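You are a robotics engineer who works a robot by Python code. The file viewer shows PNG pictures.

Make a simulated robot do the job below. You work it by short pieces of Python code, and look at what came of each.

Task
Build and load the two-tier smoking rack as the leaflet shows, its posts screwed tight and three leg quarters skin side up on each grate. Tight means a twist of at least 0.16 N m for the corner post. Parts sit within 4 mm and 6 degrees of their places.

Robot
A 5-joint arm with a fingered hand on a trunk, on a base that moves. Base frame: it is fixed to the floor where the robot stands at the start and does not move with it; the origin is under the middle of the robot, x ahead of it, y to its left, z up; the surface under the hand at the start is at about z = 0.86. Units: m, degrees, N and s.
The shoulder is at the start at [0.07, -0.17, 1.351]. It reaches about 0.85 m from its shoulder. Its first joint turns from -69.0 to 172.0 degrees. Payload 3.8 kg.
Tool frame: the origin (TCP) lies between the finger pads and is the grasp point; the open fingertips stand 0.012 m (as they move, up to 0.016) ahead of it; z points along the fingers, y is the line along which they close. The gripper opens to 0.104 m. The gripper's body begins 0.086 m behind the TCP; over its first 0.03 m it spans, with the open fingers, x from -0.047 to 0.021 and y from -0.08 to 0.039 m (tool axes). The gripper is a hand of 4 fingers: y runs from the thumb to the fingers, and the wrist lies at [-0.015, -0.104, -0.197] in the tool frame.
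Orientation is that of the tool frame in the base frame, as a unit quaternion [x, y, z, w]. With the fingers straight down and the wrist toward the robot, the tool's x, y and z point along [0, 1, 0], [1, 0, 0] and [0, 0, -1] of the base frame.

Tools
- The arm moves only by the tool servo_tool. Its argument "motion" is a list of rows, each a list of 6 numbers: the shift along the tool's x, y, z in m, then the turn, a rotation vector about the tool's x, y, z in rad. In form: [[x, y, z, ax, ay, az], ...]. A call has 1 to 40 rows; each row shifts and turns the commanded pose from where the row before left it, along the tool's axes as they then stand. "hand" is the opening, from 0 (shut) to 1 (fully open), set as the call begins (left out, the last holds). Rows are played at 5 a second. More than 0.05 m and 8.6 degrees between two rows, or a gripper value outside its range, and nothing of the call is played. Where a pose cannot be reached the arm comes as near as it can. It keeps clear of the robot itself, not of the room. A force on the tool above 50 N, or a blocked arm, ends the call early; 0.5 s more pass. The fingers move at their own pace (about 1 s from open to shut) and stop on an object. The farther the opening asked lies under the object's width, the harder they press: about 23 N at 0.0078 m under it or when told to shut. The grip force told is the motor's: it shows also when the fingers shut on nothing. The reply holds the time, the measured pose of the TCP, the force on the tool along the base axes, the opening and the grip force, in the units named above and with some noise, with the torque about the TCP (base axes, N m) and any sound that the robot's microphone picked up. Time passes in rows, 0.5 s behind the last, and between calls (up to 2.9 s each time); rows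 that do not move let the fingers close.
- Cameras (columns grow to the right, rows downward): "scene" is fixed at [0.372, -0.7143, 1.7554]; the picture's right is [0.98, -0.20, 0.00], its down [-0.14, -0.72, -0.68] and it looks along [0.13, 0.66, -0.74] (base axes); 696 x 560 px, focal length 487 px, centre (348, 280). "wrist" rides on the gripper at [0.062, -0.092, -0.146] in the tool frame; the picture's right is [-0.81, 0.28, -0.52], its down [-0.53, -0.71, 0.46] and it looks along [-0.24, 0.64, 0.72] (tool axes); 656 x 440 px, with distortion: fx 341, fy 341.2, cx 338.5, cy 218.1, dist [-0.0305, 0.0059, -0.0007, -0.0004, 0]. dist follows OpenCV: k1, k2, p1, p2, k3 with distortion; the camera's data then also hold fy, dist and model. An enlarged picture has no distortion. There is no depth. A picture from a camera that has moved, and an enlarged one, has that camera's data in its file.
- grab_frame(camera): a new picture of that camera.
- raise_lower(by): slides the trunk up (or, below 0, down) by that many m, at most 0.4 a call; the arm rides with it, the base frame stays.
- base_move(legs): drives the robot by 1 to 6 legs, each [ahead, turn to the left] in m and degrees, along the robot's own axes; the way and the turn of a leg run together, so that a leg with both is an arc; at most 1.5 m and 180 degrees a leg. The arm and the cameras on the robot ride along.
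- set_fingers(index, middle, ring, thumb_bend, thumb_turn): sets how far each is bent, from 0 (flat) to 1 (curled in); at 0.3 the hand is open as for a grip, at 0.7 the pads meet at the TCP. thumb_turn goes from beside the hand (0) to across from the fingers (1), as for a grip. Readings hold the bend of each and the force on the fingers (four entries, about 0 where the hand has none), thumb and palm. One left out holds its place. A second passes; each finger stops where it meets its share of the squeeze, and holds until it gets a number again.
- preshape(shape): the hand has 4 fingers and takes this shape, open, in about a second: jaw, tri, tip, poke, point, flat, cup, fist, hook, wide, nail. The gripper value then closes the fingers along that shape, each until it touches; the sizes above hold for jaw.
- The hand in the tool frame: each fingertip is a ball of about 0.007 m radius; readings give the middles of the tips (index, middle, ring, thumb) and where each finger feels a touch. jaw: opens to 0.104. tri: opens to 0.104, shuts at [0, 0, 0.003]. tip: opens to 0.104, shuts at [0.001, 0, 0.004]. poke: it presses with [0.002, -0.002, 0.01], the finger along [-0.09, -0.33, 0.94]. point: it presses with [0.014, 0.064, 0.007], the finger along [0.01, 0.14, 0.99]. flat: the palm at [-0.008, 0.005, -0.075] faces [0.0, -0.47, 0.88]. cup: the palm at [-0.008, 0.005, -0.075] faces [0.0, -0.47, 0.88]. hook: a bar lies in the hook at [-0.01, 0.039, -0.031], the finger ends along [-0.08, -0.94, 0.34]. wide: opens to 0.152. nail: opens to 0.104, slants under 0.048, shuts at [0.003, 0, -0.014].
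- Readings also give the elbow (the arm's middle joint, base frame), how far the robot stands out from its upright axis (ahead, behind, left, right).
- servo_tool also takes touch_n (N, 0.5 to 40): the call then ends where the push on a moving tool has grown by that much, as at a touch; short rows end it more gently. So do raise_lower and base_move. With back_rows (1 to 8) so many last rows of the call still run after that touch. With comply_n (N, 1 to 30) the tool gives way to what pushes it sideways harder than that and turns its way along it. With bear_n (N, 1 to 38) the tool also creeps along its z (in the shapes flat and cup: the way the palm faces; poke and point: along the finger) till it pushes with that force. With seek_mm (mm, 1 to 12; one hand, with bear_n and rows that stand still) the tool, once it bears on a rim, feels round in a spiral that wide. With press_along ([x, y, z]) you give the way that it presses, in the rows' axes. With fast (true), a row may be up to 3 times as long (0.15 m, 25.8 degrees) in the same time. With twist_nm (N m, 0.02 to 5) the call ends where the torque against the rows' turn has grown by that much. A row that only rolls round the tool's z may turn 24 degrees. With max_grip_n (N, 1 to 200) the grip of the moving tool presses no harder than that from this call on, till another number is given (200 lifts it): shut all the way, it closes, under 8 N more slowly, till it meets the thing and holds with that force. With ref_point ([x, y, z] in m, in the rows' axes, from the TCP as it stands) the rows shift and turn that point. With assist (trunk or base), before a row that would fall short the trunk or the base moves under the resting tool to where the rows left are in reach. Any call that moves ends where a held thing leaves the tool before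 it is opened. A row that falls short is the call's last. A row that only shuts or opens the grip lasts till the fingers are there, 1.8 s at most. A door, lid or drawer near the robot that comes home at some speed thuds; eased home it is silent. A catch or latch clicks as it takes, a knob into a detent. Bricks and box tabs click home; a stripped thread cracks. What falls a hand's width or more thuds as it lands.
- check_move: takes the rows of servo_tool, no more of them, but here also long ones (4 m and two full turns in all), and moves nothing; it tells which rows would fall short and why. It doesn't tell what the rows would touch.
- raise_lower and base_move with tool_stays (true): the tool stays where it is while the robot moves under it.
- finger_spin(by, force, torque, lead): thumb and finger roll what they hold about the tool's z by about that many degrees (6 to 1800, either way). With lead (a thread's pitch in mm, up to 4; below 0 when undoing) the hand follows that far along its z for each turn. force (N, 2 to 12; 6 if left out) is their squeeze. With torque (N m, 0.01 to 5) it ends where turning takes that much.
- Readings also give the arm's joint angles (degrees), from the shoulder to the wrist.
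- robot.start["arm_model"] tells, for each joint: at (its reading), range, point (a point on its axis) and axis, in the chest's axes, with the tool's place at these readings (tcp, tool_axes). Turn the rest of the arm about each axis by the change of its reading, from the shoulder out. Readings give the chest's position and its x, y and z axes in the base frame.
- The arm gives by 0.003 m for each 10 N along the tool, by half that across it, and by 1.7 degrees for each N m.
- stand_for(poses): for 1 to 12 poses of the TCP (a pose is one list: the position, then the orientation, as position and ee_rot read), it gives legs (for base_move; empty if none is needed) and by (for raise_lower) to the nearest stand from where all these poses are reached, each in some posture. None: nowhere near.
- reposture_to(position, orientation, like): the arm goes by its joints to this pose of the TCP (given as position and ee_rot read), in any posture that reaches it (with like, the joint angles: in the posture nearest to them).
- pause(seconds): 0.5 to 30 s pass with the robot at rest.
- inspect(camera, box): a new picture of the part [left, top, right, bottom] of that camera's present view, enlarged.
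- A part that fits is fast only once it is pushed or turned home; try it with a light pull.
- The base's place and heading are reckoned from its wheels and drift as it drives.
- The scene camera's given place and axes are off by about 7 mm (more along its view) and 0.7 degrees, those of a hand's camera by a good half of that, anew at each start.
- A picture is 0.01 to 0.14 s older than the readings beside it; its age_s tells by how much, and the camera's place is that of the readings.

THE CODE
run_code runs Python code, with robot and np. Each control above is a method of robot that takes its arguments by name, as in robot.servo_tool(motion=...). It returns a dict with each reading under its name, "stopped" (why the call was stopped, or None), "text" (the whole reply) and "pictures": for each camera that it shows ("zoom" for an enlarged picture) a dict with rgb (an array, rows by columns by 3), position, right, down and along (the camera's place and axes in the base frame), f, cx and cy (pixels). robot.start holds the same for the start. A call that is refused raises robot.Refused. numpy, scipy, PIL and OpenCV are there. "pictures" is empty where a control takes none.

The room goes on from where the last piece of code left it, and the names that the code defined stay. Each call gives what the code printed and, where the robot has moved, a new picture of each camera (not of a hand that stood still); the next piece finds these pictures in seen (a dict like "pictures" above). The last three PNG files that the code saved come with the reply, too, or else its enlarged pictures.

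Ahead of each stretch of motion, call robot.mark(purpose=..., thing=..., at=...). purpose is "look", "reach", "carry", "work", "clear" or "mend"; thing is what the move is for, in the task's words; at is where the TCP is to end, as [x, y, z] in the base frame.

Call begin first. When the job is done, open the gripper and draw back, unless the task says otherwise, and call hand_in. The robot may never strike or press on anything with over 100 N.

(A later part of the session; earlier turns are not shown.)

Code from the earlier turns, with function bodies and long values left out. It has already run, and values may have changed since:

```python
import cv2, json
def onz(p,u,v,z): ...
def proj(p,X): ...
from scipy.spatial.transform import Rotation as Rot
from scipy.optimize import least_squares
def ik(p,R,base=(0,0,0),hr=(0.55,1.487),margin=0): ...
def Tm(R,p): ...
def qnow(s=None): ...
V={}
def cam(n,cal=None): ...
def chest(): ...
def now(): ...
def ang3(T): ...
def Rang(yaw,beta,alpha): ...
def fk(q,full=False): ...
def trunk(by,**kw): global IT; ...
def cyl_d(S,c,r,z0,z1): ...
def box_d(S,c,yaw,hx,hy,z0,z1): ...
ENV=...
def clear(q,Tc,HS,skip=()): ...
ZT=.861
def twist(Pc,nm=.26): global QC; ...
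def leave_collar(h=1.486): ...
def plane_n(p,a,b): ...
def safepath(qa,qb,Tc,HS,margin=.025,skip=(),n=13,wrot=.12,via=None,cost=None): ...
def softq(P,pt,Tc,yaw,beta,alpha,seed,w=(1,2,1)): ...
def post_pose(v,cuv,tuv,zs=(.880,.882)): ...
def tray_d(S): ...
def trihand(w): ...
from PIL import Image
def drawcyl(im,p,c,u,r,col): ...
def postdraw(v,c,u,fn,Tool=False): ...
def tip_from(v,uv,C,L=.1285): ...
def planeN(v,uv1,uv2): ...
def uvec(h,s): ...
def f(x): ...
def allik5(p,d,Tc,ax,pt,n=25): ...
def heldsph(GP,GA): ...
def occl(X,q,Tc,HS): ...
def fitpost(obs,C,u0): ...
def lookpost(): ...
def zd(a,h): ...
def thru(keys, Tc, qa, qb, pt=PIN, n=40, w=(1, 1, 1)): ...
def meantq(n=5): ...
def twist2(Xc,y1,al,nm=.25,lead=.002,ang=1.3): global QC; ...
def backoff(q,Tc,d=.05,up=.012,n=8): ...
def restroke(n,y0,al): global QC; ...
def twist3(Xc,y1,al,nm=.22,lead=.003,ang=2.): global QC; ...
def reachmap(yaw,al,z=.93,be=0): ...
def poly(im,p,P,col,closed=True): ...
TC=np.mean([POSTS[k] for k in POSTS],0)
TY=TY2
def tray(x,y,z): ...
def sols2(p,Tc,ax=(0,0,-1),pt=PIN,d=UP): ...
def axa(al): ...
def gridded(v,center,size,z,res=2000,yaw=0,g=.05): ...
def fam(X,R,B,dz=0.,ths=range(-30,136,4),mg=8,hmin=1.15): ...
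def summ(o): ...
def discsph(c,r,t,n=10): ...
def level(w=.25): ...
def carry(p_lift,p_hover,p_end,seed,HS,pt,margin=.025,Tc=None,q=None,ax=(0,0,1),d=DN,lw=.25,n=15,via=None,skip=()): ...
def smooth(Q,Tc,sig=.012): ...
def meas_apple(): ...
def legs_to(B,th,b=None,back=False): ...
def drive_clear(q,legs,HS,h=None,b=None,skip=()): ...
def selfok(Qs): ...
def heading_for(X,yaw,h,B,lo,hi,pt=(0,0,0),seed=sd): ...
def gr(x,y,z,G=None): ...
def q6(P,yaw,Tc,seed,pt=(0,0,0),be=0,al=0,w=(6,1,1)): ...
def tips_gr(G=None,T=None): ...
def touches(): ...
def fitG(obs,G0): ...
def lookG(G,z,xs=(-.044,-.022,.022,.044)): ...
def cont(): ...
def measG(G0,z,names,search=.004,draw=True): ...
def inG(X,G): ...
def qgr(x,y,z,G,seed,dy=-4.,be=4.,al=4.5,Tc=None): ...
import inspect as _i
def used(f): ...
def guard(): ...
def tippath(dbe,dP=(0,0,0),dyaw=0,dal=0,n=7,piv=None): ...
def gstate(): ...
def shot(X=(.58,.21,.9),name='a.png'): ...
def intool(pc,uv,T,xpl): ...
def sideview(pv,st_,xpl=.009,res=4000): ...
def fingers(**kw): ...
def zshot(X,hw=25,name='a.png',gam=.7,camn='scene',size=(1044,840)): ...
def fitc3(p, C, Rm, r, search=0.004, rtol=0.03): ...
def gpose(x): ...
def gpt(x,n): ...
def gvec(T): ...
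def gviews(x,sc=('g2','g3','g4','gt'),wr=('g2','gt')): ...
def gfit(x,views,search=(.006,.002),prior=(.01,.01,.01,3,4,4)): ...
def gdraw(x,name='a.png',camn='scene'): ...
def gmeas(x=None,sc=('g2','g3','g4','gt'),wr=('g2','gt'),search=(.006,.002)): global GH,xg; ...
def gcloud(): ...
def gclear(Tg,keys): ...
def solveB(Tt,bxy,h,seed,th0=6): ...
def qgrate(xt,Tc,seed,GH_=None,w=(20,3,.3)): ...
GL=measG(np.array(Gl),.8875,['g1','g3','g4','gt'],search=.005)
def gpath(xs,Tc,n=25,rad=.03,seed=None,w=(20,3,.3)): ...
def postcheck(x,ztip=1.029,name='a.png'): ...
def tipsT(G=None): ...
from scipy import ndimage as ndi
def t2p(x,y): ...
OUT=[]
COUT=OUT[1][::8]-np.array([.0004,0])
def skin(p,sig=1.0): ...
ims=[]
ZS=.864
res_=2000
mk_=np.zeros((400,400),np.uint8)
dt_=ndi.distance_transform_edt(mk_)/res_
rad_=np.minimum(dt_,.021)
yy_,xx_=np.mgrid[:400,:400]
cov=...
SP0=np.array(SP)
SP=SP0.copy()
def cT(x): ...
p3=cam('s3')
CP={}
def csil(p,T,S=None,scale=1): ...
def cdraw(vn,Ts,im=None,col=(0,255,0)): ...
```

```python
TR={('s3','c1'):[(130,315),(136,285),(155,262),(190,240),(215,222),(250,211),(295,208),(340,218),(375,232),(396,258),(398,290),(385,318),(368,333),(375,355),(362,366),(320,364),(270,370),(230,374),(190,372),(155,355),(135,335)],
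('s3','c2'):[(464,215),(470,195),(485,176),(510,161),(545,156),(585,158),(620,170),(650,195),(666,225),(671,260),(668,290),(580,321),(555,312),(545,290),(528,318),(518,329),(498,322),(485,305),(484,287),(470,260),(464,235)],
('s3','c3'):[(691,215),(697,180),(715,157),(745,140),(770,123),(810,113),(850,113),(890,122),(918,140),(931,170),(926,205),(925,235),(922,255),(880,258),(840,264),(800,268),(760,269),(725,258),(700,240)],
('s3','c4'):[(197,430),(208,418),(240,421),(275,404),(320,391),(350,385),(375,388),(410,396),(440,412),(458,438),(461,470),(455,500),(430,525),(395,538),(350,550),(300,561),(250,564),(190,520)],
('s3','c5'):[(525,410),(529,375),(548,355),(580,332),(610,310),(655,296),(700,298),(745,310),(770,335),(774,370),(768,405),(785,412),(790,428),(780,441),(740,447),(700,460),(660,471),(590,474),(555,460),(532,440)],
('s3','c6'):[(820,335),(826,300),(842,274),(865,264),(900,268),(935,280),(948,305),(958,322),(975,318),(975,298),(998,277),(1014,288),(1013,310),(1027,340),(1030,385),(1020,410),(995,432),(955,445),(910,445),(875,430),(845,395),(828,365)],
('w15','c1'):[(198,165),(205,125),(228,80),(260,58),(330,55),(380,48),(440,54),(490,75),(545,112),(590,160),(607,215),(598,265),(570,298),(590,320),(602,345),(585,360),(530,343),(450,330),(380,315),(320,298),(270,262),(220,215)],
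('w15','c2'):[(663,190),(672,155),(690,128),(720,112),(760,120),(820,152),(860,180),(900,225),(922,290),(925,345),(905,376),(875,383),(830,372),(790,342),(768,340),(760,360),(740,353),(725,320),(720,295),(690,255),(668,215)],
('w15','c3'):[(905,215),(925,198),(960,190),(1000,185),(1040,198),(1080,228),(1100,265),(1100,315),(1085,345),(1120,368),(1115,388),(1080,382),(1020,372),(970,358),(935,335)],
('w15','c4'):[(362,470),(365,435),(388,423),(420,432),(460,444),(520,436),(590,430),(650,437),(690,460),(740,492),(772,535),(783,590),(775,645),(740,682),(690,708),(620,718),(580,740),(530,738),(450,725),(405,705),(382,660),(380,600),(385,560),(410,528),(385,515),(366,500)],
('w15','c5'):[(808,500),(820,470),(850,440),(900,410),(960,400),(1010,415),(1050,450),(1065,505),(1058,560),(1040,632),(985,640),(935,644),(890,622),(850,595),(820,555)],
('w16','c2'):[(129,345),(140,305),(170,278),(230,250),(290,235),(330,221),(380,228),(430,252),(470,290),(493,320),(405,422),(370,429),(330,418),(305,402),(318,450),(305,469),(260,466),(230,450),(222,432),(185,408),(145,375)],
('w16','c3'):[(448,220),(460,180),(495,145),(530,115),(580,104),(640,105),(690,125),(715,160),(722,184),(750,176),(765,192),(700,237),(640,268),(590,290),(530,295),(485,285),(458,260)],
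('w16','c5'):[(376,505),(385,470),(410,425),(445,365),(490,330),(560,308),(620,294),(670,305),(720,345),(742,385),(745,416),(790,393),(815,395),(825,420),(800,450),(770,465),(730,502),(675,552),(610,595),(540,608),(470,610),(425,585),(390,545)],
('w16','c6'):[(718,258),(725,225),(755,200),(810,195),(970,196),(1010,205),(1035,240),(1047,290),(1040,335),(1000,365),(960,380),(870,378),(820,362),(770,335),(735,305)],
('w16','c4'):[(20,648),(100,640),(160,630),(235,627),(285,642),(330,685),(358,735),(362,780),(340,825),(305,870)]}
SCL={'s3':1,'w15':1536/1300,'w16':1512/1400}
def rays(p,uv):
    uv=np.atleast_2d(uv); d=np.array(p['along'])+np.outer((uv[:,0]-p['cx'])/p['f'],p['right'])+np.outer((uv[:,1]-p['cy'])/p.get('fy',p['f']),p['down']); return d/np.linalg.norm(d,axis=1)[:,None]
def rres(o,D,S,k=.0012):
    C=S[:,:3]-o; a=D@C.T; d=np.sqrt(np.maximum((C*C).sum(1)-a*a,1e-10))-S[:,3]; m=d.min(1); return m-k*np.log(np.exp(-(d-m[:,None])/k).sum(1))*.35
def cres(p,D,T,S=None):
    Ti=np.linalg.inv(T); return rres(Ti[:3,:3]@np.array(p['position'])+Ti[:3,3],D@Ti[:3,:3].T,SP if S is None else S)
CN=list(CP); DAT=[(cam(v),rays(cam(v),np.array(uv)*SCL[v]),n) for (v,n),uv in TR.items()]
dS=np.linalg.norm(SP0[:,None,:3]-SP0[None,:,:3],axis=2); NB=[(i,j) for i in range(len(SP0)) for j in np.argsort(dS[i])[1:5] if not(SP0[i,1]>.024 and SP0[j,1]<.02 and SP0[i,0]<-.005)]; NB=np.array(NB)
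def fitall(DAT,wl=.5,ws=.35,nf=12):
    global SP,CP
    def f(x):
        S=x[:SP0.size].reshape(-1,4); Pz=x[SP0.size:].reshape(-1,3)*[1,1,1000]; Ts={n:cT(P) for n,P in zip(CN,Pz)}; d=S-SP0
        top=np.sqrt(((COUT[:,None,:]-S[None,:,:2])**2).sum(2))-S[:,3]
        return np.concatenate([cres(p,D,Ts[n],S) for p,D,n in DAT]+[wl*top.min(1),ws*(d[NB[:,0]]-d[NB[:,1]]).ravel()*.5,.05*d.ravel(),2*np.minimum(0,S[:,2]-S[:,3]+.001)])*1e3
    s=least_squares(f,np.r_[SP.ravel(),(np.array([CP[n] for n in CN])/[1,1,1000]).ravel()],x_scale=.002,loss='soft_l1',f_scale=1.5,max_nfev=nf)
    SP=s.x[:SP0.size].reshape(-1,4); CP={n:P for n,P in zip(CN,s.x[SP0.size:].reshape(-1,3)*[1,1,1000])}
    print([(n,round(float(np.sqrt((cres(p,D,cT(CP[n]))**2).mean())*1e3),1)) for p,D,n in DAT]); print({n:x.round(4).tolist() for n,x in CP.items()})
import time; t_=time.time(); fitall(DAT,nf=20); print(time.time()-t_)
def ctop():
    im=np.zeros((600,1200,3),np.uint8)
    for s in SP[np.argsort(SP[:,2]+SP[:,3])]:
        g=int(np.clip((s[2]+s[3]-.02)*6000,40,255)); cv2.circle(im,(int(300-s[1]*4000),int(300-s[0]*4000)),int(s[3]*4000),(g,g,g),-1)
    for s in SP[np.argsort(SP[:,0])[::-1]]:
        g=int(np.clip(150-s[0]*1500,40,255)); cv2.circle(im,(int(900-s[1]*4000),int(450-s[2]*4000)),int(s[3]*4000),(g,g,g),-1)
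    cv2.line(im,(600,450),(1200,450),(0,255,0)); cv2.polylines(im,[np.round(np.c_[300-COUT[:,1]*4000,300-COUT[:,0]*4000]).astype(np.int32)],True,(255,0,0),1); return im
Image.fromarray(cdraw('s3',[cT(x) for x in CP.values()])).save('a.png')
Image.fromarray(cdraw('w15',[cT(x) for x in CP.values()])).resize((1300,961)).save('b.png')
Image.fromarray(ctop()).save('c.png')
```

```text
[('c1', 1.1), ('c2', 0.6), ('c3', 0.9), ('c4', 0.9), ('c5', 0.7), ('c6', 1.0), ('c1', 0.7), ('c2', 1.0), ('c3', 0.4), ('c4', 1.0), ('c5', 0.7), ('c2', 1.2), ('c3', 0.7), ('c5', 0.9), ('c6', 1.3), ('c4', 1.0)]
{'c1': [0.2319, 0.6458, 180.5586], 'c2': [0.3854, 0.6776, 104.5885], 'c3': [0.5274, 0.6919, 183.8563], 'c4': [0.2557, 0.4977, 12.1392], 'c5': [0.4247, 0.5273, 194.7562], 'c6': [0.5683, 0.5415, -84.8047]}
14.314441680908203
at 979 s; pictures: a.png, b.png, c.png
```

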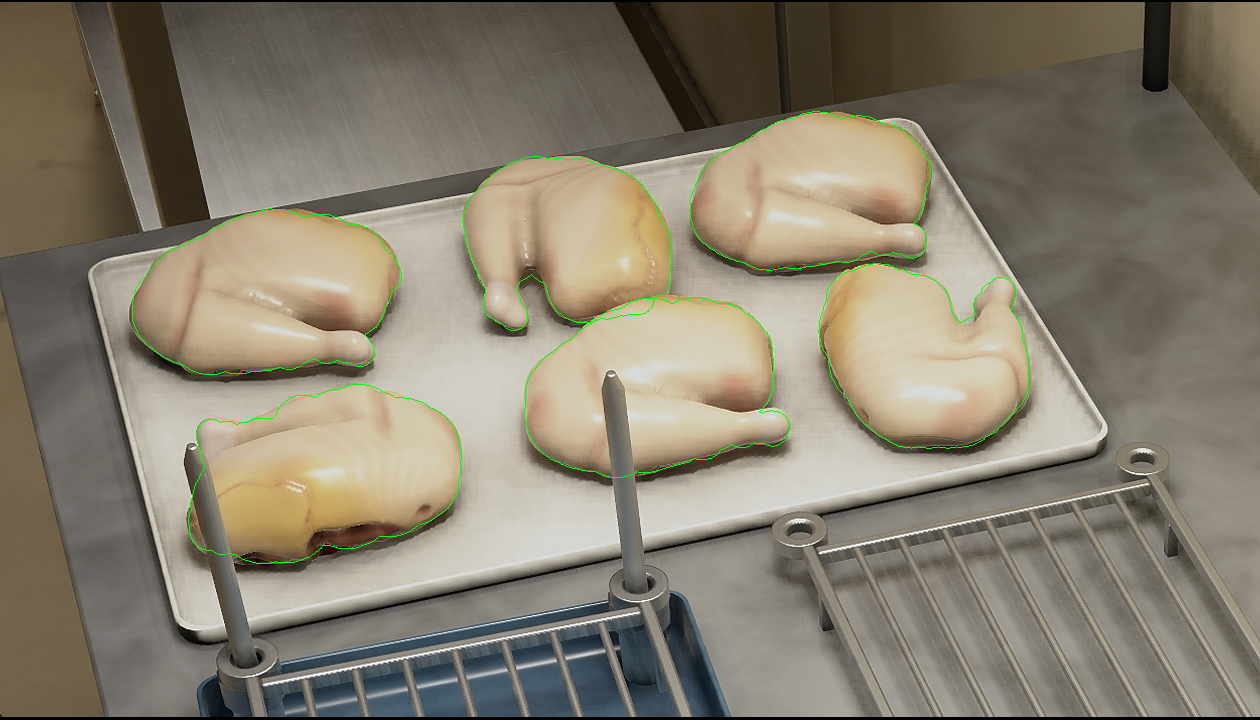

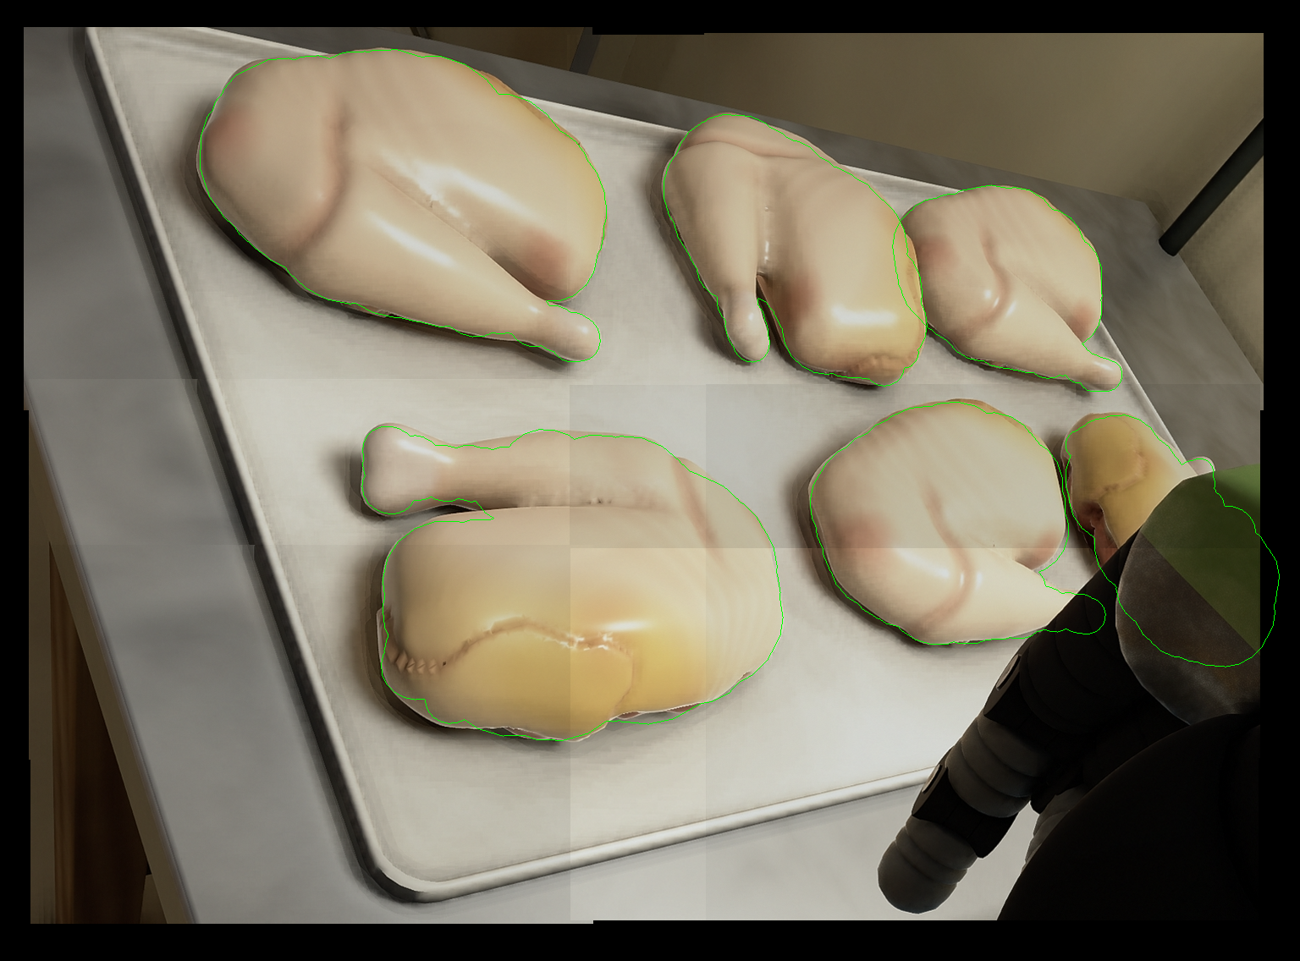

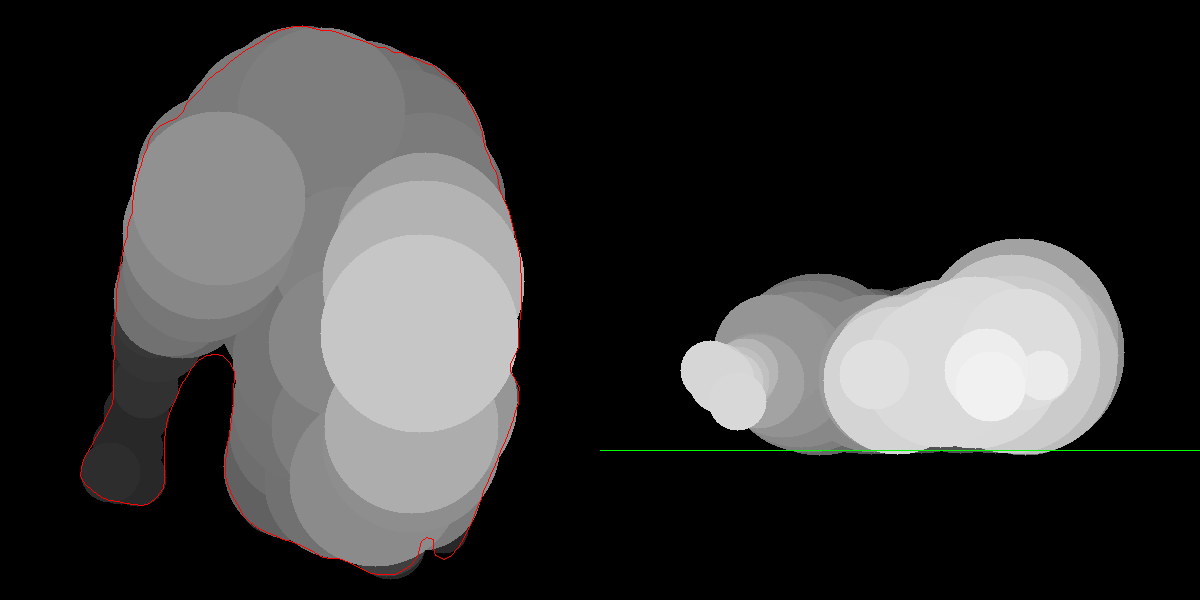

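```python
ZG1=.9145   # top of the bars, lower tier
def chand(side,be=5,al=0,x0=.003):
    # hand pose in the chicken frame; A: thumb on the drumstick
    if side=='A': Rm=Rang(-90,be,al); c=np.array([x0,-.002,0]); 
    else: Rm=Rang(90,be,al); c=np.array([x0,-.007,0])
    T=Tm(Rm,c-Rm[:,0]*(-.007)); T[2,3]=.0115+.003+.059*np.sin(np.radians(max(be,0))); return T
SLOT={'R':-.1237,'M':0,'L':.1237}
def slotT(s,tier=1): return cT([*tray(.0004,SLOT[s],0)[:2],TY,ZG1+(tier-1)*.088,0,0])
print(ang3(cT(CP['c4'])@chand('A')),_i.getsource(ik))
def tab(B,be=5,al=0):
    print('B',B)
    for side in 'AB':
        H_=chand(side,be,al)
        for n in CN:
            T=cT(CP[n])@H_; print('  ',side,n,summ(fam(T[:3,3],T[:3,:3],B,ths=range(-40,150,3),mg=6)),end=' |')
        print()
        for tier in(1,2):
            for s in 'RML':
                T=slotT(s,tier)@H_; print('  ',side,s,tier,summ(fam(T[:3,3],T[:3,:3],B,ths=range(-40,150,3),mg=6)),end=' |')
        print()
t_=time.time()
for B in [(-.135,.226),(-.17,.45),(-.10,.35)]: tab(B)
print(time.time()-t_)
```

```text
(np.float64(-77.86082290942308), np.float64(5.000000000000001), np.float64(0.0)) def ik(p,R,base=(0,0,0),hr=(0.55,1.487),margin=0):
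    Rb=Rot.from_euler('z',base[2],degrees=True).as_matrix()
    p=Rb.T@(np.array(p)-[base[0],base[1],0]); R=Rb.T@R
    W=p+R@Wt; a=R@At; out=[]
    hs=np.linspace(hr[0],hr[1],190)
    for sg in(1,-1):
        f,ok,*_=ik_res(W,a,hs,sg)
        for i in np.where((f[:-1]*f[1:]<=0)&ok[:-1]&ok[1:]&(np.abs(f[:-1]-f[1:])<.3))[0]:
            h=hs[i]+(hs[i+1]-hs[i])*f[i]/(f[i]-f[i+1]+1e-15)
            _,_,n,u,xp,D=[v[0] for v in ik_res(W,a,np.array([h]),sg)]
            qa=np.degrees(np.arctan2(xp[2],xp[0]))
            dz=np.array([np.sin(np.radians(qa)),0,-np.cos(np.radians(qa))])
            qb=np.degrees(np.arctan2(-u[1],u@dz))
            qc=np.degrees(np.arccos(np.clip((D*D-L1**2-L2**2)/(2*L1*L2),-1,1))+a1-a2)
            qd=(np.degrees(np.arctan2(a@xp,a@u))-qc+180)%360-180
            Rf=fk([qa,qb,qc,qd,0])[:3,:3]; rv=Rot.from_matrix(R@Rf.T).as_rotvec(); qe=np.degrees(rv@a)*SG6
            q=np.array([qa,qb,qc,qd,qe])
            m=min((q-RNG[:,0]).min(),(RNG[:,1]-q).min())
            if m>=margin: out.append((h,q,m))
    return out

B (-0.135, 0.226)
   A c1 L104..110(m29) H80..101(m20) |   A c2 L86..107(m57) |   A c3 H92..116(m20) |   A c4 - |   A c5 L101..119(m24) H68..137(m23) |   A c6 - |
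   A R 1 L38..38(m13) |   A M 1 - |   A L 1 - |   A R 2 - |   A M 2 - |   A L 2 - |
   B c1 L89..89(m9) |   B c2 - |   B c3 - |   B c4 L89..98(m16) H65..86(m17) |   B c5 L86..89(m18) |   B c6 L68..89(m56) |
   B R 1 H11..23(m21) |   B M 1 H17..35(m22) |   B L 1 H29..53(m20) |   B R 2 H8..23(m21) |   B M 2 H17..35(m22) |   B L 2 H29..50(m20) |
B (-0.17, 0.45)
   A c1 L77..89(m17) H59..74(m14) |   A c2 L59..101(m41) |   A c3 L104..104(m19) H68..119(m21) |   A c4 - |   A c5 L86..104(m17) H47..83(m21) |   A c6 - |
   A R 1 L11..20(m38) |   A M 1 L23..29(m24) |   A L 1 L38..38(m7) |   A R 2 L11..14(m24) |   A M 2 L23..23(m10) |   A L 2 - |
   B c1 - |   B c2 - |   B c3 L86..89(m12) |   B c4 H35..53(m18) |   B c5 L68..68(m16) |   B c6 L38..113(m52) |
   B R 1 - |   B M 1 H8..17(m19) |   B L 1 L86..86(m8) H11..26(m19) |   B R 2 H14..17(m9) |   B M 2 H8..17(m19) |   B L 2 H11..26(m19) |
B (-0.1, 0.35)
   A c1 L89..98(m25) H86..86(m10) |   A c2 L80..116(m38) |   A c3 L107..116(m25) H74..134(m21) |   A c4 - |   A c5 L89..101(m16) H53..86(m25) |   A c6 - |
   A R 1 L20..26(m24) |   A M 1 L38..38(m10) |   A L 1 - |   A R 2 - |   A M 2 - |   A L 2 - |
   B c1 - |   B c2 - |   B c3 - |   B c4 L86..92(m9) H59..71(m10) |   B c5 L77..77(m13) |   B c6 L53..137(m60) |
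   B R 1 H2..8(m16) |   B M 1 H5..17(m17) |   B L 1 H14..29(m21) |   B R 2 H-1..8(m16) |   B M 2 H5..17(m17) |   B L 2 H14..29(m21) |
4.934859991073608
at 979 s; pictures: none, as the robot has not moved
```

```python
def show(T,B,step=6,lo=-20,hi=125):
    o=fam(T[:3,3],T[:3,:3],B,ths=range(lo,hi,step),mg=8,hmin=1.0)
    for th,h,q,m in o: print('     th',th,'h %.3f'%h,q.round(0),round(m))
B3=(-.17,.45)
for side,n in [('A','c2'),('A','c1'),('A','c5'),('A','c3'),('B','c4'),('B','c6'),('B','c5'),('B','c3')]:
    print(side,n); show(cT(CP[n])@chand(side),B3,step=8)
for side,s in [('A','R'),('A','M'),('A','L'),('B','R'),('B','M'),('B','L')]:
    print(side,s); show(slotT(s)@chand(side),B3,step=3,hi=60)
```

```text
A c2
     th 60 h 1.223 [  8.  31. 119. -98.  49.] 17
     th 68 h 1.324 [ -8.  38. 110. -80.  66.] 34
     th 76 h 1.377 [-19.  45. 103. -70.  82.] 41
     th 84 h 1.410 [-30.  50.  99. -64.  98.] 36
     th 92 h 1.427 [-41.  55.  95. -59. 113.] 25
     th 100 h 1.430 [-54.  59.  94. -55. 130.] 12
A c1
     th 68 h 1.289 [-52.  85. 130. -25.  68.] 14
     th 76 h 1.358 [-53.  67. 119. -19.  55.] 13
     th 84 h 1.428 [-52.  51. 105. -10.  46.] 14
A c5
     th 44 h 1.134 [-40. 122.  95.  39.  77.] 25
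     th 52 h 1.237 [-50. 108.  90.  34.  67.] 16
     th 60 h 1.298 [-54.  96.  84.  34.  60.] 12
     th 68 h 1.343 [-57.  85.  77.  36.  55.] 9
     th 76 h 1.378 [-57.  74.  69.  40.  51.] 9
     th 84 h 1.407 [-57.  65.  59.  46.  48.] 9
     th 92 h 1.428 [-55.  56.  47.  53.  46.] 11
     th 100 h 1.439 [-51.  48.  31.  63.  44.] 15
A c3
     th 60 h 1.007 [-36. 126.  67.  50. 103.] 21
     th 68 h 1.160 [-45. 109.  69.  39.  90.] 21
     th 76 h 1.234 [-48.  96.  63.  39.  83.] 18
     th 84 h 1.285 [-49.  85.  55.  42.  78.] 17
     th 92 h 1.321 [-48.  75.  44.  47.  74.] 18
     th 100 h 1.339 [-46.  67.  30.  56.  71.] 20
B c4
     th 36 h 1.192 [-44. 120. 128.   7.  70.] 16
     th 44 h 1.271 [-54. 105. 122.   4.  58.] 12
B c6
     th 36 h 1.008 [  56.   21.   89. -106.   17.] 9
     th 36 h 1.195 [ 35.  20.  85. -83.  25.] 32
     th 44 h 1.372 [ 22.  25.  66. -54.  37.] 48
     th 52 h 1.449 [ 17.  30.  51. -38.  45.] 49
     th 108 h 1.462 [-47.  47.  32.  -6. 132.] 19
B c5
     th 68 h 1.463 [  9.  32.  59. -99. 129.] 16
B c3
A R
     th 10 h 1.305 [  13.   43.   92. -104.   83.] 11
     th 13 h 1.373 [  7.  42.  84. -94.  90.] 21
     th 16 h 1.422 [  4.  42.  77. -86.  94.] 29
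     th 19 h 1.461 [  2.  42.  70. -79.  98.] 36
A M
     th 25 h 1.426 [  -6.   40.   93. -100.  108.] 15
     th 28 h 1.467 [ -9.  39.  86. -93. 112.] 22
A L
     th 40 h 1.479 [ -14.   35.   93. -103.  124.] 12
B R
B M
     th 7 h 1.133 [-44. 128.  75.  74.  57.] 19
     th 10 h 1.197 [-51. 123.  75.  69.  52.] 15
     th 13 h 1.236 [-55. 119.  73.  66.  49.] 11
     th 16 h 1.265 [-58. 115.  72.  65.  46.] 8
B L
     th 10 h 1.123 [-35. 131.  98.  55.  67.] 16
     th 13 h 1.205 [-45. 126.  97.  48.  60.] 21
     th 16 h 1.250 [-50. 121.  96.  45.  55.] 16
     th 19 h 1.283 [-54. 116.  94.  43.  52.] 12
     th 22 h 1.309 [-57. 112.  92.  42.  50.] 9
at 979 s; pictures: none, as the robot has not moved
```

```python
def famc(T,B,lo,hi,step=1.5):
    return fam(T[:3,3],T[:3,:3],B,ths=np.arange(lo,hi,step),mg=8,hmin=1.1)
def pairs(n,side,s,tier,B,be=5,al=0):
    H_=chand(side,be,al); a=famc(cT(CP[n])@H_,B,10,120,3); b=famc(slotT(s,tier)@H_,B,-10,60,1)
    best=None
    for x in a:
        for y in b:
            c=abs(x[0]-y[0])/40+abs(x[1]-y[1])/.12+np.abs(x[2]-y[2]).max()/150+max(0,18-min(x[3],y[3]))/8
            if best is None or c<best[0]: best=(c,x,y)
    return best
t_=time.time()
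for B in [(-.17,.45),(-.17,.52),(-.17,.59),(-.12,.45),(-.12,.52),(-.22,.45),(-.22,.52)]:
    print(B)
    for n,side,s,tier in [('c4','B','L',1),('c1','A','M',1),('c5','A','R',1),('c3','A','R',2),('c2','A','M',2),('c6','B','L',2)]:
        b=pairs(n,side,s,tier,B)
        print('   ',n,s,tier,'-' if b is None else 'c %.2f | th %.0f h %.2f %s m%.0f | th %.0f h %.2f %s m%.0f'%(b[0],b[1][0],b[1][1],b[1][2].round(0),b[1][3],b[2][0],b[2][1],b[2][2].round(0),b[2][3]))
print(time.time()-t_)
for uv in [(92,268),(195,635),(1104,440),(908,121)]: print(onz(p3,*uv,.875))
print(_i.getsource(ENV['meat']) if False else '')
```

```text
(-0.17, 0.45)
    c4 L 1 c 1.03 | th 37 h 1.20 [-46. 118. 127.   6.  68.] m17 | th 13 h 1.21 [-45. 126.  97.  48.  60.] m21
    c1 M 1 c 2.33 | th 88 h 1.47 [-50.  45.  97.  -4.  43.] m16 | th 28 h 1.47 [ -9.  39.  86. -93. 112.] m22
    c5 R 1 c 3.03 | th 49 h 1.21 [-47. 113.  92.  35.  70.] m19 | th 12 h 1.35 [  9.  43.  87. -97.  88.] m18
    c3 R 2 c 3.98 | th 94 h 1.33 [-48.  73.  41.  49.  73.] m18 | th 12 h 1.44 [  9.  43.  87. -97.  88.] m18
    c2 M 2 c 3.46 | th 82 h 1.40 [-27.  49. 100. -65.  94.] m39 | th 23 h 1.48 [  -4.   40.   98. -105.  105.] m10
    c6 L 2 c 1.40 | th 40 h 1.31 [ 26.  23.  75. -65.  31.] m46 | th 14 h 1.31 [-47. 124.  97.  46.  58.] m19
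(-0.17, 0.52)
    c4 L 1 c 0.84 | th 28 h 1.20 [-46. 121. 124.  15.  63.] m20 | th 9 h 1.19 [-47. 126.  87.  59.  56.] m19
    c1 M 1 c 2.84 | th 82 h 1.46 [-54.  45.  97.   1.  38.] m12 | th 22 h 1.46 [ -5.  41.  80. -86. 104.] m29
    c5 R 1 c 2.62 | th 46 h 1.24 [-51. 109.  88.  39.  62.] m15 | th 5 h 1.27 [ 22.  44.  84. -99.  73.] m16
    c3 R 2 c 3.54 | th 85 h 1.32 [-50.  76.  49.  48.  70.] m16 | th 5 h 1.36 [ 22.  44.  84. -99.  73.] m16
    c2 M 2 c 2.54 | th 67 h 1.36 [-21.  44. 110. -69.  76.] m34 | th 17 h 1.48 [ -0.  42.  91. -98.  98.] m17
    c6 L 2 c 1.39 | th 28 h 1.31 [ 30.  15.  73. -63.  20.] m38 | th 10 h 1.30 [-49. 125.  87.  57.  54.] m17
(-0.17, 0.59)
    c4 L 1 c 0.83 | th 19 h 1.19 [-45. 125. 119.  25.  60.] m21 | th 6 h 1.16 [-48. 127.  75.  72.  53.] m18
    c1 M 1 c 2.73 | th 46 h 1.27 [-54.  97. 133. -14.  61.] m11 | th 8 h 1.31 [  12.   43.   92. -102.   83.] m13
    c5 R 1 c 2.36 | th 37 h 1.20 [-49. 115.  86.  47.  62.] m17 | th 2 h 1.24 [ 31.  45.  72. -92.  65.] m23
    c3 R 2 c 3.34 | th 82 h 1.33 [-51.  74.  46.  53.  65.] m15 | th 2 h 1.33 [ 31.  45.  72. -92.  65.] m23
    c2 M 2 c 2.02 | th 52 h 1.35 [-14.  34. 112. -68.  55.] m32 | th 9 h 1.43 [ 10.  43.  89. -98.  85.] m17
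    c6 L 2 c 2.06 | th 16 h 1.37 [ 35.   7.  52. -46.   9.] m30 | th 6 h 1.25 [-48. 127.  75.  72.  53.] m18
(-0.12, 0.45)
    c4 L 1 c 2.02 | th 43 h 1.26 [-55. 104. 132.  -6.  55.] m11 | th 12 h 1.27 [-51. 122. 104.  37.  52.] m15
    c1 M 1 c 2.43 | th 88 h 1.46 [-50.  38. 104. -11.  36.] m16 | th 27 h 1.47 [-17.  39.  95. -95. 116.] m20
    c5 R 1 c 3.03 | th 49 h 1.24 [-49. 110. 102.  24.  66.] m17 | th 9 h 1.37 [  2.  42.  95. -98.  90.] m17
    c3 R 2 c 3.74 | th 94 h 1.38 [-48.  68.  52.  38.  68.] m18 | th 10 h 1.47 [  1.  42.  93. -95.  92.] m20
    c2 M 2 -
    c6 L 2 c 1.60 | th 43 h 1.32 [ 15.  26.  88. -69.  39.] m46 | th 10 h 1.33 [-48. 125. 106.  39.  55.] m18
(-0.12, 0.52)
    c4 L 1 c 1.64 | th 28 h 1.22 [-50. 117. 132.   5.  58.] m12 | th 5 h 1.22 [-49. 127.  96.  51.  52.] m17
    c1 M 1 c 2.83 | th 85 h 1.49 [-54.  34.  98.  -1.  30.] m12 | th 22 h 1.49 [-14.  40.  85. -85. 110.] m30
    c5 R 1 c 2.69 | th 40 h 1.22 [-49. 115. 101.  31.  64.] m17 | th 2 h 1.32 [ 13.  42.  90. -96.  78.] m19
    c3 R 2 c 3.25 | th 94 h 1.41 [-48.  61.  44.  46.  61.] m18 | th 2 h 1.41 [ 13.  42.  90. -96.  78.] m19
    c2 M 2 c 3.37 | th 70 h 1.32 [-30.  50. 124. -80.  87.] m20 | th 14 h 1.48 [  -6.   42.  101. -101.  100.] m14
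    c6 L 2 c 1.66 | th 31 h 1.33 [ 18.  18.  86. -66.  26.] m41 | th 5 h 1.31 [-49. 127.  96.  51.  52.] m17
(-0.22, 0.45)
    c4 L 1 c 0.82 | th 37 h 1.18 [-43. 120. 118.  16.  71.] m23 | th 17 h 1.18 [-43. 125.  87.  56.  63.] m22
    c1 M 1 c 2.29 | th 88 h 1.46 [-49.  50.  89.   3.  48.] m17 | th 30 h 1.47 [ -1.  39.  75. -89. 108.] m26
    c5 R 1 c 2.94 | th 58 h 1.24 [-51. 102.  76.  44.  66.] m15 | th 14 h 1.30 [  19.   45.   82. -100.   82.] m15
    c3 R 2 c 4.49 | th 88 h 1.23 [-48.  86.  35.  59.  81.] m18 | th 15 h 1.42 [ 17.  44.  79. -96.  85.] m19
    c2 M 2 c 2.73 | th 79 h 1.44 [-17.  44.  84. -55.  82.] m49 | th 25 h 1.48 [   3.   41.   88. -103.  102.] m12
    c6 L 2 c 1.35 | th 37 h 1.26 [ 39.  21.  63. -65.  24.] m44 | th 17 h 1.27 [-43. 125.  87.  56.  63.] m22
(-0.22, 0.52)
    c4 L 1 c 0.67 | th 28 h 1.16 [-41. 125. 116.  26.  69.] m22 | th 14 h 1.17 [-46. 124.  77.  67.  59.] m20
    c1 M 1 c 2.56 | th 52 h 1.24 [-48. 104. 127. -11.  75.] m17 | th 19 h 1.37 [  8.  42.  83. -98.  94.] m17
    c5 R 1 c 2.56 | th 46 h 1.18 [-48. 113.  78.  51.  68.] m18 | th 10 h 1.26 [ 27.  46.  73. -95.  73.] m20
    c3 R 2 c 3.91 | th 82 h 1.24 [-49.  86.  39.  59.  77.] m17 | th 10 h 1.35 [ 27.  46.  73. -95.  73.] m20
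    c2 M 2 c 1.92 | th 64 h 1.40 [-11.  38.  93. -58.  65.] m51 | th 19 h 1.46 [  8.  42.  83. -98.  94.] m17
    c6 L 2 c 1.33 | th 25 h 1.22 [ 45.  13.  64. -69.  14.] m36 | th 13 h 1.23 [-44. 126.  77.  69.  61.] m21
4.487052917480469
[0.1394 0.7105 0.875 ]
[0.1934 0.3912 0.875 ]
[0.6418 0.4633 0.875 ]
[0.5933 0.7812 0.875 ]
at 979 s; pictures: none, as the robot has not moved
```

```python
guard()
robot.mark(purpose='clear',thing='grate',at=(now()[:3,3]+[0,0,.035]).tolist())
r=trunk(.035,touch_n=7); gstate(); print(r['stopped'],tipsT())
xg=gfit(np.array([TC[0],TC[1],.9165,TY,0,0]),gviews(np.array([TC[0],TC[1],.9165,TY,0,0]),('g1','g2','g3','g4','gt'),()),search=(.003,.0015),prior=(.01,.01,.001,3,.3,.1))
```

```text
t 980.0 stop the held thing left the tool; the commanded pose is now the measured one p [0.2854, 0.1271, 0.9042] yaw 5.5 zax [ 0.187  0.171 -0.967] F [-8.0, 0.2, 2.5] Tq [-0.01, -0.28, -0.06] w 0.0688 g 0.0 q [-31.7, 23.9, 0.0, 131.5, 0.0, -51.4, 38.1] chest [-0.13, 0.2241, 1.3422]
   trunk ['touch: [-, [-0.012, 0.0545, -0.003], -, -]', 'stopped: the held thing left the tool; the commanded pose is now the measured one']
   ff [0.1, 9.5, 0.0, 0.0, 0.0, 0.0] bend [0.42, 0.45, 0.41, 0.43, 0.99] cont [None, [-0.4, 16.0, -6.8], None, None] F [-3.81, 0.07, -0.18] Tq [-0.01, -0.28, -0.06] ang [ 6.2 11.7  8.6]
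the held thing left the tool; the commanded pose is now the measured one [[-0.0123, 0.0245, 0.9076], [-0.0166, 0.007, 0.9044], [-0.0102, -0.0091, 0.908], [-0.0984, 0.0194, 0.8898]]
grate [ 0.3364  0.1211  0.9165  6.8033  0.0268 -0.0238] res mm [-0.1 -0.2 -0.1  0.  -0.1  0.  -0.1  0.   0.4  0.1]
at 980 s; pictures: scene, wrist, t.png
```

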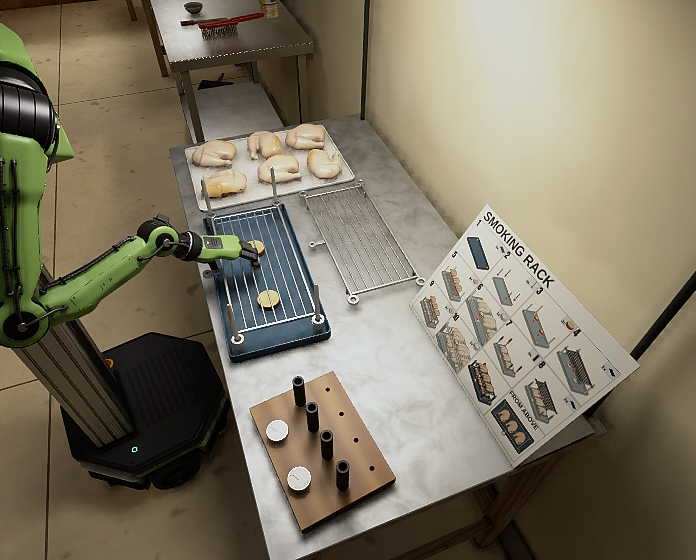

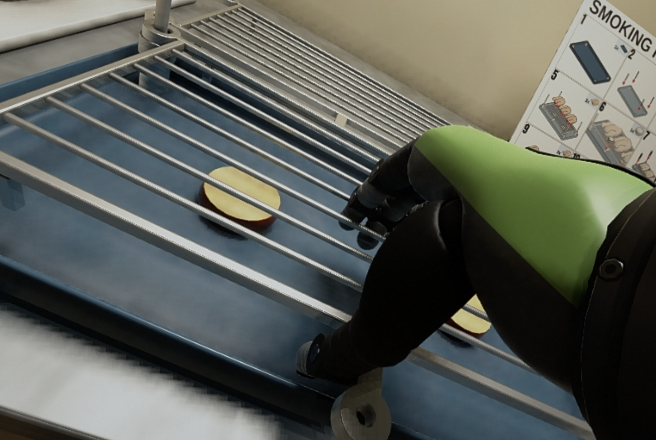

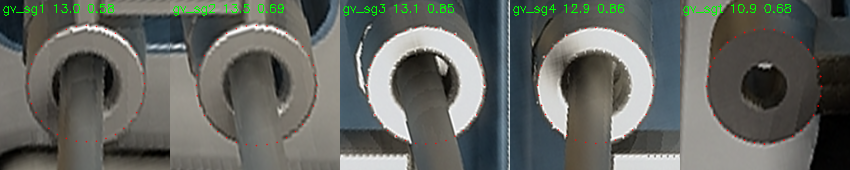

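```python
guard(); QC=qnow().copy()
r=trunk(.035,touch_n=9); gstate(); print(r['stopped'],tipsT())
xg=gfit(np.array([TC[0],TC[1],.9165,TY,0,0]),gviews(np.array([TC[0],TC[1],.9165,TY,0,0]),('g1','g2','g3','g4','gt'),()),search=(.003,.0015),prior=(.01,.01,.001,3,.3,.1))
```

```text
t 982.8 stop None p [0.2867, 0.1275, 0.9374] yaw 5.6 zax [ 0.187  0.168 -0.968] F [0.3, 0.3, 0.4] Tq [-0.02, 0.02, -0.02] w 0.0709 g 0.0 q [-31.6, 23.9, 0.0, 131.7, 0.0, -51.6, 38.0] chest [-0.1272, 0.2245, 1.3769]
   trunk []
   ff [0.1, 0.0, 0.0, 0.0, 0.0, 0.0] bend [0.42, 0.42, 0.42, 0.43, 0.99] cont None F [-3.81, 0.07, -0.18] Tq [-0.02, 0.02, -0.02] ang [ 6.3 11.8  8.5]
None [[-0.0117, 0.025, 0.9438], [-0.0106, 0.009, 0.9416], [-0.0103, -0.0084, 0.9437], [-0.0977, 0.0199, 0.9259]]
grate [ 0.3363  0.121   0.9166  6.8107  0.0568 -0.0178] res mm [ 0.1 -0.1 -0.3  0.   0.   0.  -0.1  0.   0.3  0.1]
at 983 s; pictures: scene, wrist, t.png
```

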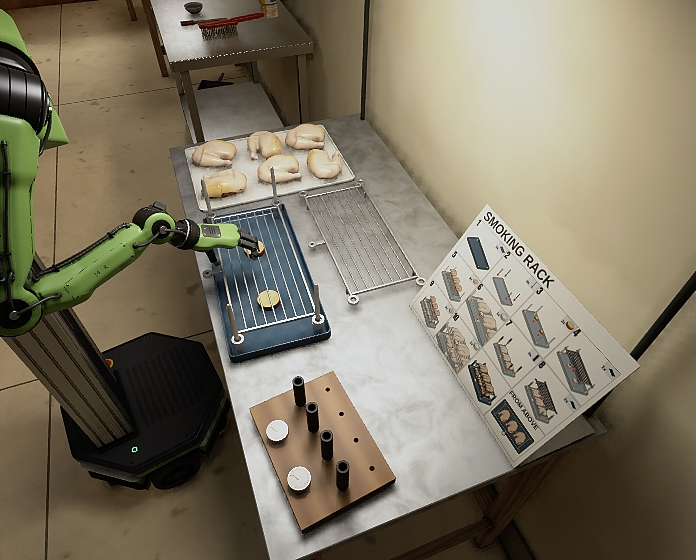

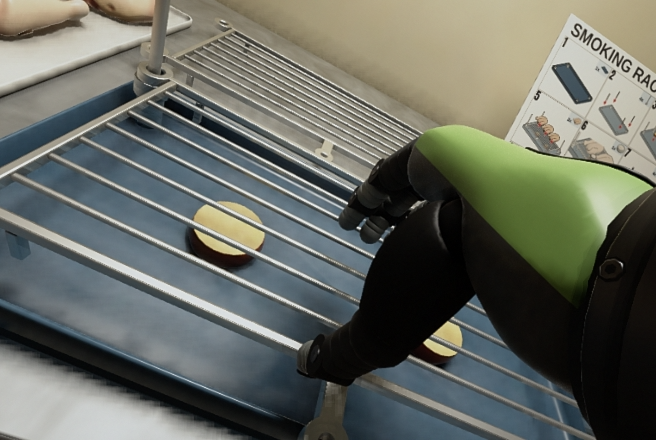

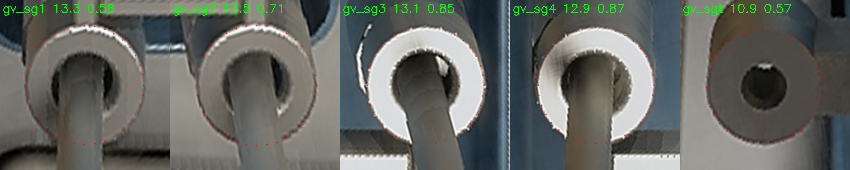

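```python
G1=np.array([.3363,.121,6.81])
```

```text
at 983 s; pictures: none, as the robot has not moved
```

```python
CT={n:cT(CP[n]) for n in CN}   # present poses
def csph(T): return np.c_[SP[:,:3]@T[:3,:3].T+T[:3,3],SP[:,3]]
def mk_c(n):
    def f(S):
        C=csph(CT[n]); return (np.linalg.norm(S[:,None,:3]-C[None,:,:3],axis=2)-C[:,3]).min(1)-S[:,3]
    return f
ENV.pop('meat',None); ENV.pop('ap1',None); ENV.pop('ap2',None)
for n in CN: ENV[n]=mk_c(n)
def sheet_d(S):
    c=(.392,.5865); cs_,sn=np.cos(np.radians(9)),np.sin(np.radians(9)); dx,dy=S[:,0]-c[0],S[:,1]-c[1]; m=np.minimum(.229-np.abs(dx*cs_+dy*sn),.162-np.abs(-dx*sn+dy*cs_))
    return np.minimum(np.hypot(np.maximum(0,np.abs(m)-.003),np.maximum(0,S[:,2]-.876)),S[:,2]-.864)-S[:,3]
ENV['sheet']=sheet_d
ENV['grates']=lambda S:box_d(S,GL[:2],GL[2],.10,.225,ZT,.8875)
ENV['rack1']=lambda S:np.minimum(box_d(S,G1[:2],G1[2],.091,.2,.905,.9155),cyl_d(S,gr(-.1246,0,0,G1),.011,.9,.917))
def hwide(y):
    zt=np.interp(y,[.05,.059,.067,.082],[.004,.003,-.002,-.012]); S=[]
    sl=np.radians(np.interp(y,[.024,.031,.043,.059,.067,.082],[22,16,2,-19,-28,-42])); p=np.array([-y,zt-.001]); S.append((0,*p,.0072))
    for L,da,r in((.023,0,.008),(.033,-.1,.009)):
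        u=np.array([-np.sin(sl+da),-np.cos(sl+da)])
        for s in(.33,.66,1): S.append((0,*(p+u*L*s),r))
        p=p+u*L
    sl=np.radians(np.interp(y,[.03,.043,.058,.067,.082],[44,27,5,-8,-28]))
    for x,dz in((.006,0),(-.011,.001),(-.028,-.0035)):
        p=np.array([y,zt+dz]); S.append((x,*p,.007))
        for L,da,r in((.018,0,.007),(.025,-.25,.0078)):
            u=np.array([np.sin(sl+da),-np.cos(sl+da)])
            for s in(.5,1): S.append((x,*(p+u*L*s),r))
            p=p+u*L
        S.append((x,*((p+[.025,-.07])/2),.009))
    S+=[(.002,-.035,-.075,.018),(.004,-.05,-.095,.02)]
    for x in(-.028,.004): S+=[(x,.022,-.085,.02),(x,-.005,-.10,.021),(x,-.03,-.115,.022)]
    S+=[(-.015,-.054,-.13,.04),(-.015,-.076,-.16,.045),(-.015,-.104,-.197,.052),(.062,-.092,-.146,.028),(.045,-.092,-.16,.018)]
    return np.array(S)
def sidegaps(H_,y,C=None):
    S=hwide(y); S=np.c_[S[:,:3]@H_[:3,:3].T+H_[:3,3],S[:,3]]; d=(np.linalg.norm(S[:,None,:3]-SP[None,:,:3],axis=2)-SP[:,3]).min(1)-S[:,3]
    return [round(float(a.min()*1e3),1) for a in(d[:7],d[7:13],d[13:19],d[19:25],d[25:])],[round(float(S[i,2]*1e3),1) for i in(0,7,13,19)]
def chand(side,be=None,al=0,x0=.003,dz=0):
    be=(8 if side=='A' else 6) if be is None else be
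    Rm=Rang(-90 if side=='A' else 90,be,al); c=np.array([x0,-.002 if side=='A' else -.0075,0])
    T=Tm(Rm,c+Rm[:,0]*.007); T[2,3]=.0115+.002+.059*np.sin(np.radians(max(be,0)))+dz; return T
for side in 'AB':
    for y in(.057,.060,.064,.070): print(side,y,sidegaps(chand(side),y))
B3=(-.215,.53); HW=hwide(.070)
for n,side in [('c4','B'),('c1','A'),('c5','A'),('c3','A'),('c2','A'),('c6','B')]:
    T=CT[n]@chand(side); S=np.c_[HW[:,:3]@T[:3,:3].T+T[:3,3],HW[:,3]]; print(n,sorted([(round(float(f(S).min()),4),k) for k,f in ENV.items()])[:4])
T=CT['c4']@chand('B'); show(T,B3,2,20,40); show(slotT('L')@chand('B'),B3,2,4,30)
```

```text
A 0.057 ([-0.4, -2.2, -3.8, -1.7, 33.6], [11.6, 26.5, 25.5, 29.9])
A 0.06 ([1.5, 0.6, -1.0, 1.1, 33.6], [12.0, 27.7, 26.7, 31.2])
A 0.064 ([4.6, 4.4, 2.9, 5.0, 33.6], [13.9, 30.7, 29.8, 34.2])
A 0.07 ([9.3, 10.4, 9.1, 11.1, 33.6], [16.9, 35.4, 34.4, 38.9])
B 0.057 ([-2.0, -3.7, -2.9, -0.9, 22.8], [11.5, 22.4, 21.4, 25.9])
B 0.06 ([-1.2, -0.6, -0.0, 2.1, 22.8], [12.0, 23.6, 22.6, 27.1])
B 0.064 ([0.9, 3.9, 3.5, 6.2, 22.8], [14.1, 26.5, 25.5, 30.0])
B 0.07 ([4.3, 10.5, 9.4, 12.8, 22.8], [17.3, 31.0, 30.0, 34.4])
c4 [(0.0043, 'c4'), (0.0086, 'sheet'), (0.0131, 'table'), (0.0196, 'pNL')]
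c1 [(0.0091, 'c1'), (0.0097, 'sheet'), (0.0127, 'table'), (0.0305, 'c4')]
c5 [(0.0091, 'c5'), (0.0097, 'sheet'), (0.0127, 'table'), (0.0148, 'c2')]
c3 [(0.0091, 'c3'), (0.0097, 'sheet'), (0.0127, 'table'), (0.0133, 'c6')]
c2 [(0.0016, 'c3'), (0.0083, 'c1'), (0.0091, 'c2'), (0.0097, 'sheet')]
c6 [(-0.0005, 'c5'), (0.0043, 'c6'), (0.0101, 'sheet'), (0.0131, 'table')]
     th 24 h 1.096 [-32. 129. 117.  33.  75.] 18
     th 26 h 1.148 [-39. 125. 116.  28.  69.] 22
     th 28 h 1.182 [-44. 121. 115.  25.  65.] 22
     th 30 h 1.209 [-47. 118. 114.  24.  62.] 19
     th 32 h 1.231 [-50. 115. 112.  22.  59.] 16
     th 34 h 1.251 [-52. 111. 111.  22.  57.] 14
     th 36 h 1.268 [-54. 108. 110.  21.  55.] 12
     th 38 h 1.283 [-56. 105. 108.  21.  53.] 10
     th 12 h 1.127 [-42. 126.  76.  72.  61.] 21
     th 14 h 1.175 [-47. 123.  75.  68.  57.] 19
     th 16 h 1.207 [-50. 120.  75.  66.  54.] 16
     th 18 h 1.232 [-53. 117.  74.  65.  52.] 13
     th 20 h 1.253 [-55. 114.  73.  64.  50.] 11
     th 22 h 1.270 [-57. 111.  72.  63.  49.] 9
at 983 s; pictures: none, as the robot has not moved
```

```python
guard()
def chand(side,be=None,al=0,x0=.003,dz=0):
    be=(8 if side=='A' else 6) if be is None else be
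    Rm=Rang(-90 if side=='A' else 90,be,al); c=np.array([x0,-.002 if side=='A' else -.009,0])
    T=Tm(Rm,c+Rm[:,0]*.007); T[2,3]=.0115+.002+.059*np.sin(np.radians(max(be,0)))+dz; return T
def pick1(T,B,th,hi=True):
    o=[x for x in ik(T[:3,3],T[:3,:3],(B[0],B[1],th),hr=(1.0,1.487),margin=4)]
    o.sort(key=lambda x:-x[2]); return o[0][0],o[0][1]
HW=hwide(.071); Tc=chest()
hp,qp=pick1(CT['c4']@chand('B'),B3,28); print(hp,qp)
Qa=tippath(0,dP=(0.003,0,.035),n=5,piv=np.zeros(3))
Qb=safepath(Qa[-1],qp,Tc,HW,margin=.03)
Q=smooth(np.vstack([Qa,Qb[1:]]),Tc)
for q in Q[::7]: T=Tc@fk(q); print(q.round(0),T[:3,3].round(3),np.round(ang3(T)),clear(q,Tc,HW))
print(selfok(Q))
lg=legs_to(B3,28); print(lg,drive_clear(qp,lg,HW))
```

```text
1.1841919239011973 [-43.929  121.2198 114.7873  25.2975  64.5932]
end q [-30.9  27.2 137.5 -57.7  40.8] ang [ 6.2 12.6  8. ] tcp [0.2817 0.1337 0.9717] marg 6.5
   path clearance (0.0382, 'rack1') margin 6
[-32.  24. 131. -51.  38.] [0.279 0.134 0.937] [ 6. 12.  9.] (0.0065, 'rack1')
[-31.  26. 135. -55.  40.] [0.281 0.133 0.96 ] [ 7. 13.  8.] (0.0269, 'rack1')
[-34.  34. 137. -50.  43.] [0.286 0.128 0.979] [12. 16.  7.] (0.0407, 'rack1')
[-37.  44. 136. -40.  47.] [0.29  0.125 0.992] [21. 20.  5.] (0.0485, 'rack1')
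[-40.  57. 135. -30.  51.] [0.294 0.125 1.004] [33. 22.  3.] (0.0607, 'rack1')
[-42.  70. 132. -20.  55.] [0.3   0.125 1.015] [45. 22.  0.] (0.0712, 'rack1')
[-43.  81. 129. -11.  59.] [0.306 0.126 1.025] [56. 20. -2.] (0.0832, 'rack1')
[-43.  93. 125.  -1.  61.] [0.311 0.127 1.037] [67. 17. -2.] (0.0987, 'rack1')
[-43. 103. 122.   8.  63.] [0.315 0.126 1.048] [76. 14. -2.] (0.114, 'rack1')
[-44. 113. 118.  17.  64.] [0.319 0.124 1.062] [86. 10. -2.] (0.1331, 'rack1')
every row is in reach
fingertips at the last pose, as now bent (base frame): [[0.317, 0.158, 1.076], [0.334, 0.16, 1.076], [0.35, 0.161, 1.08], [0.329, 0.072, 1.068]]
[[0, 82.38597755945142], [0.3140556306935124, 0], [0, -75.00814212592229]] ((0.0597, 'pFL'), array([-0.215,  0.53 , 28.   ]))
at 983 s; pictures: scene, wrist
```

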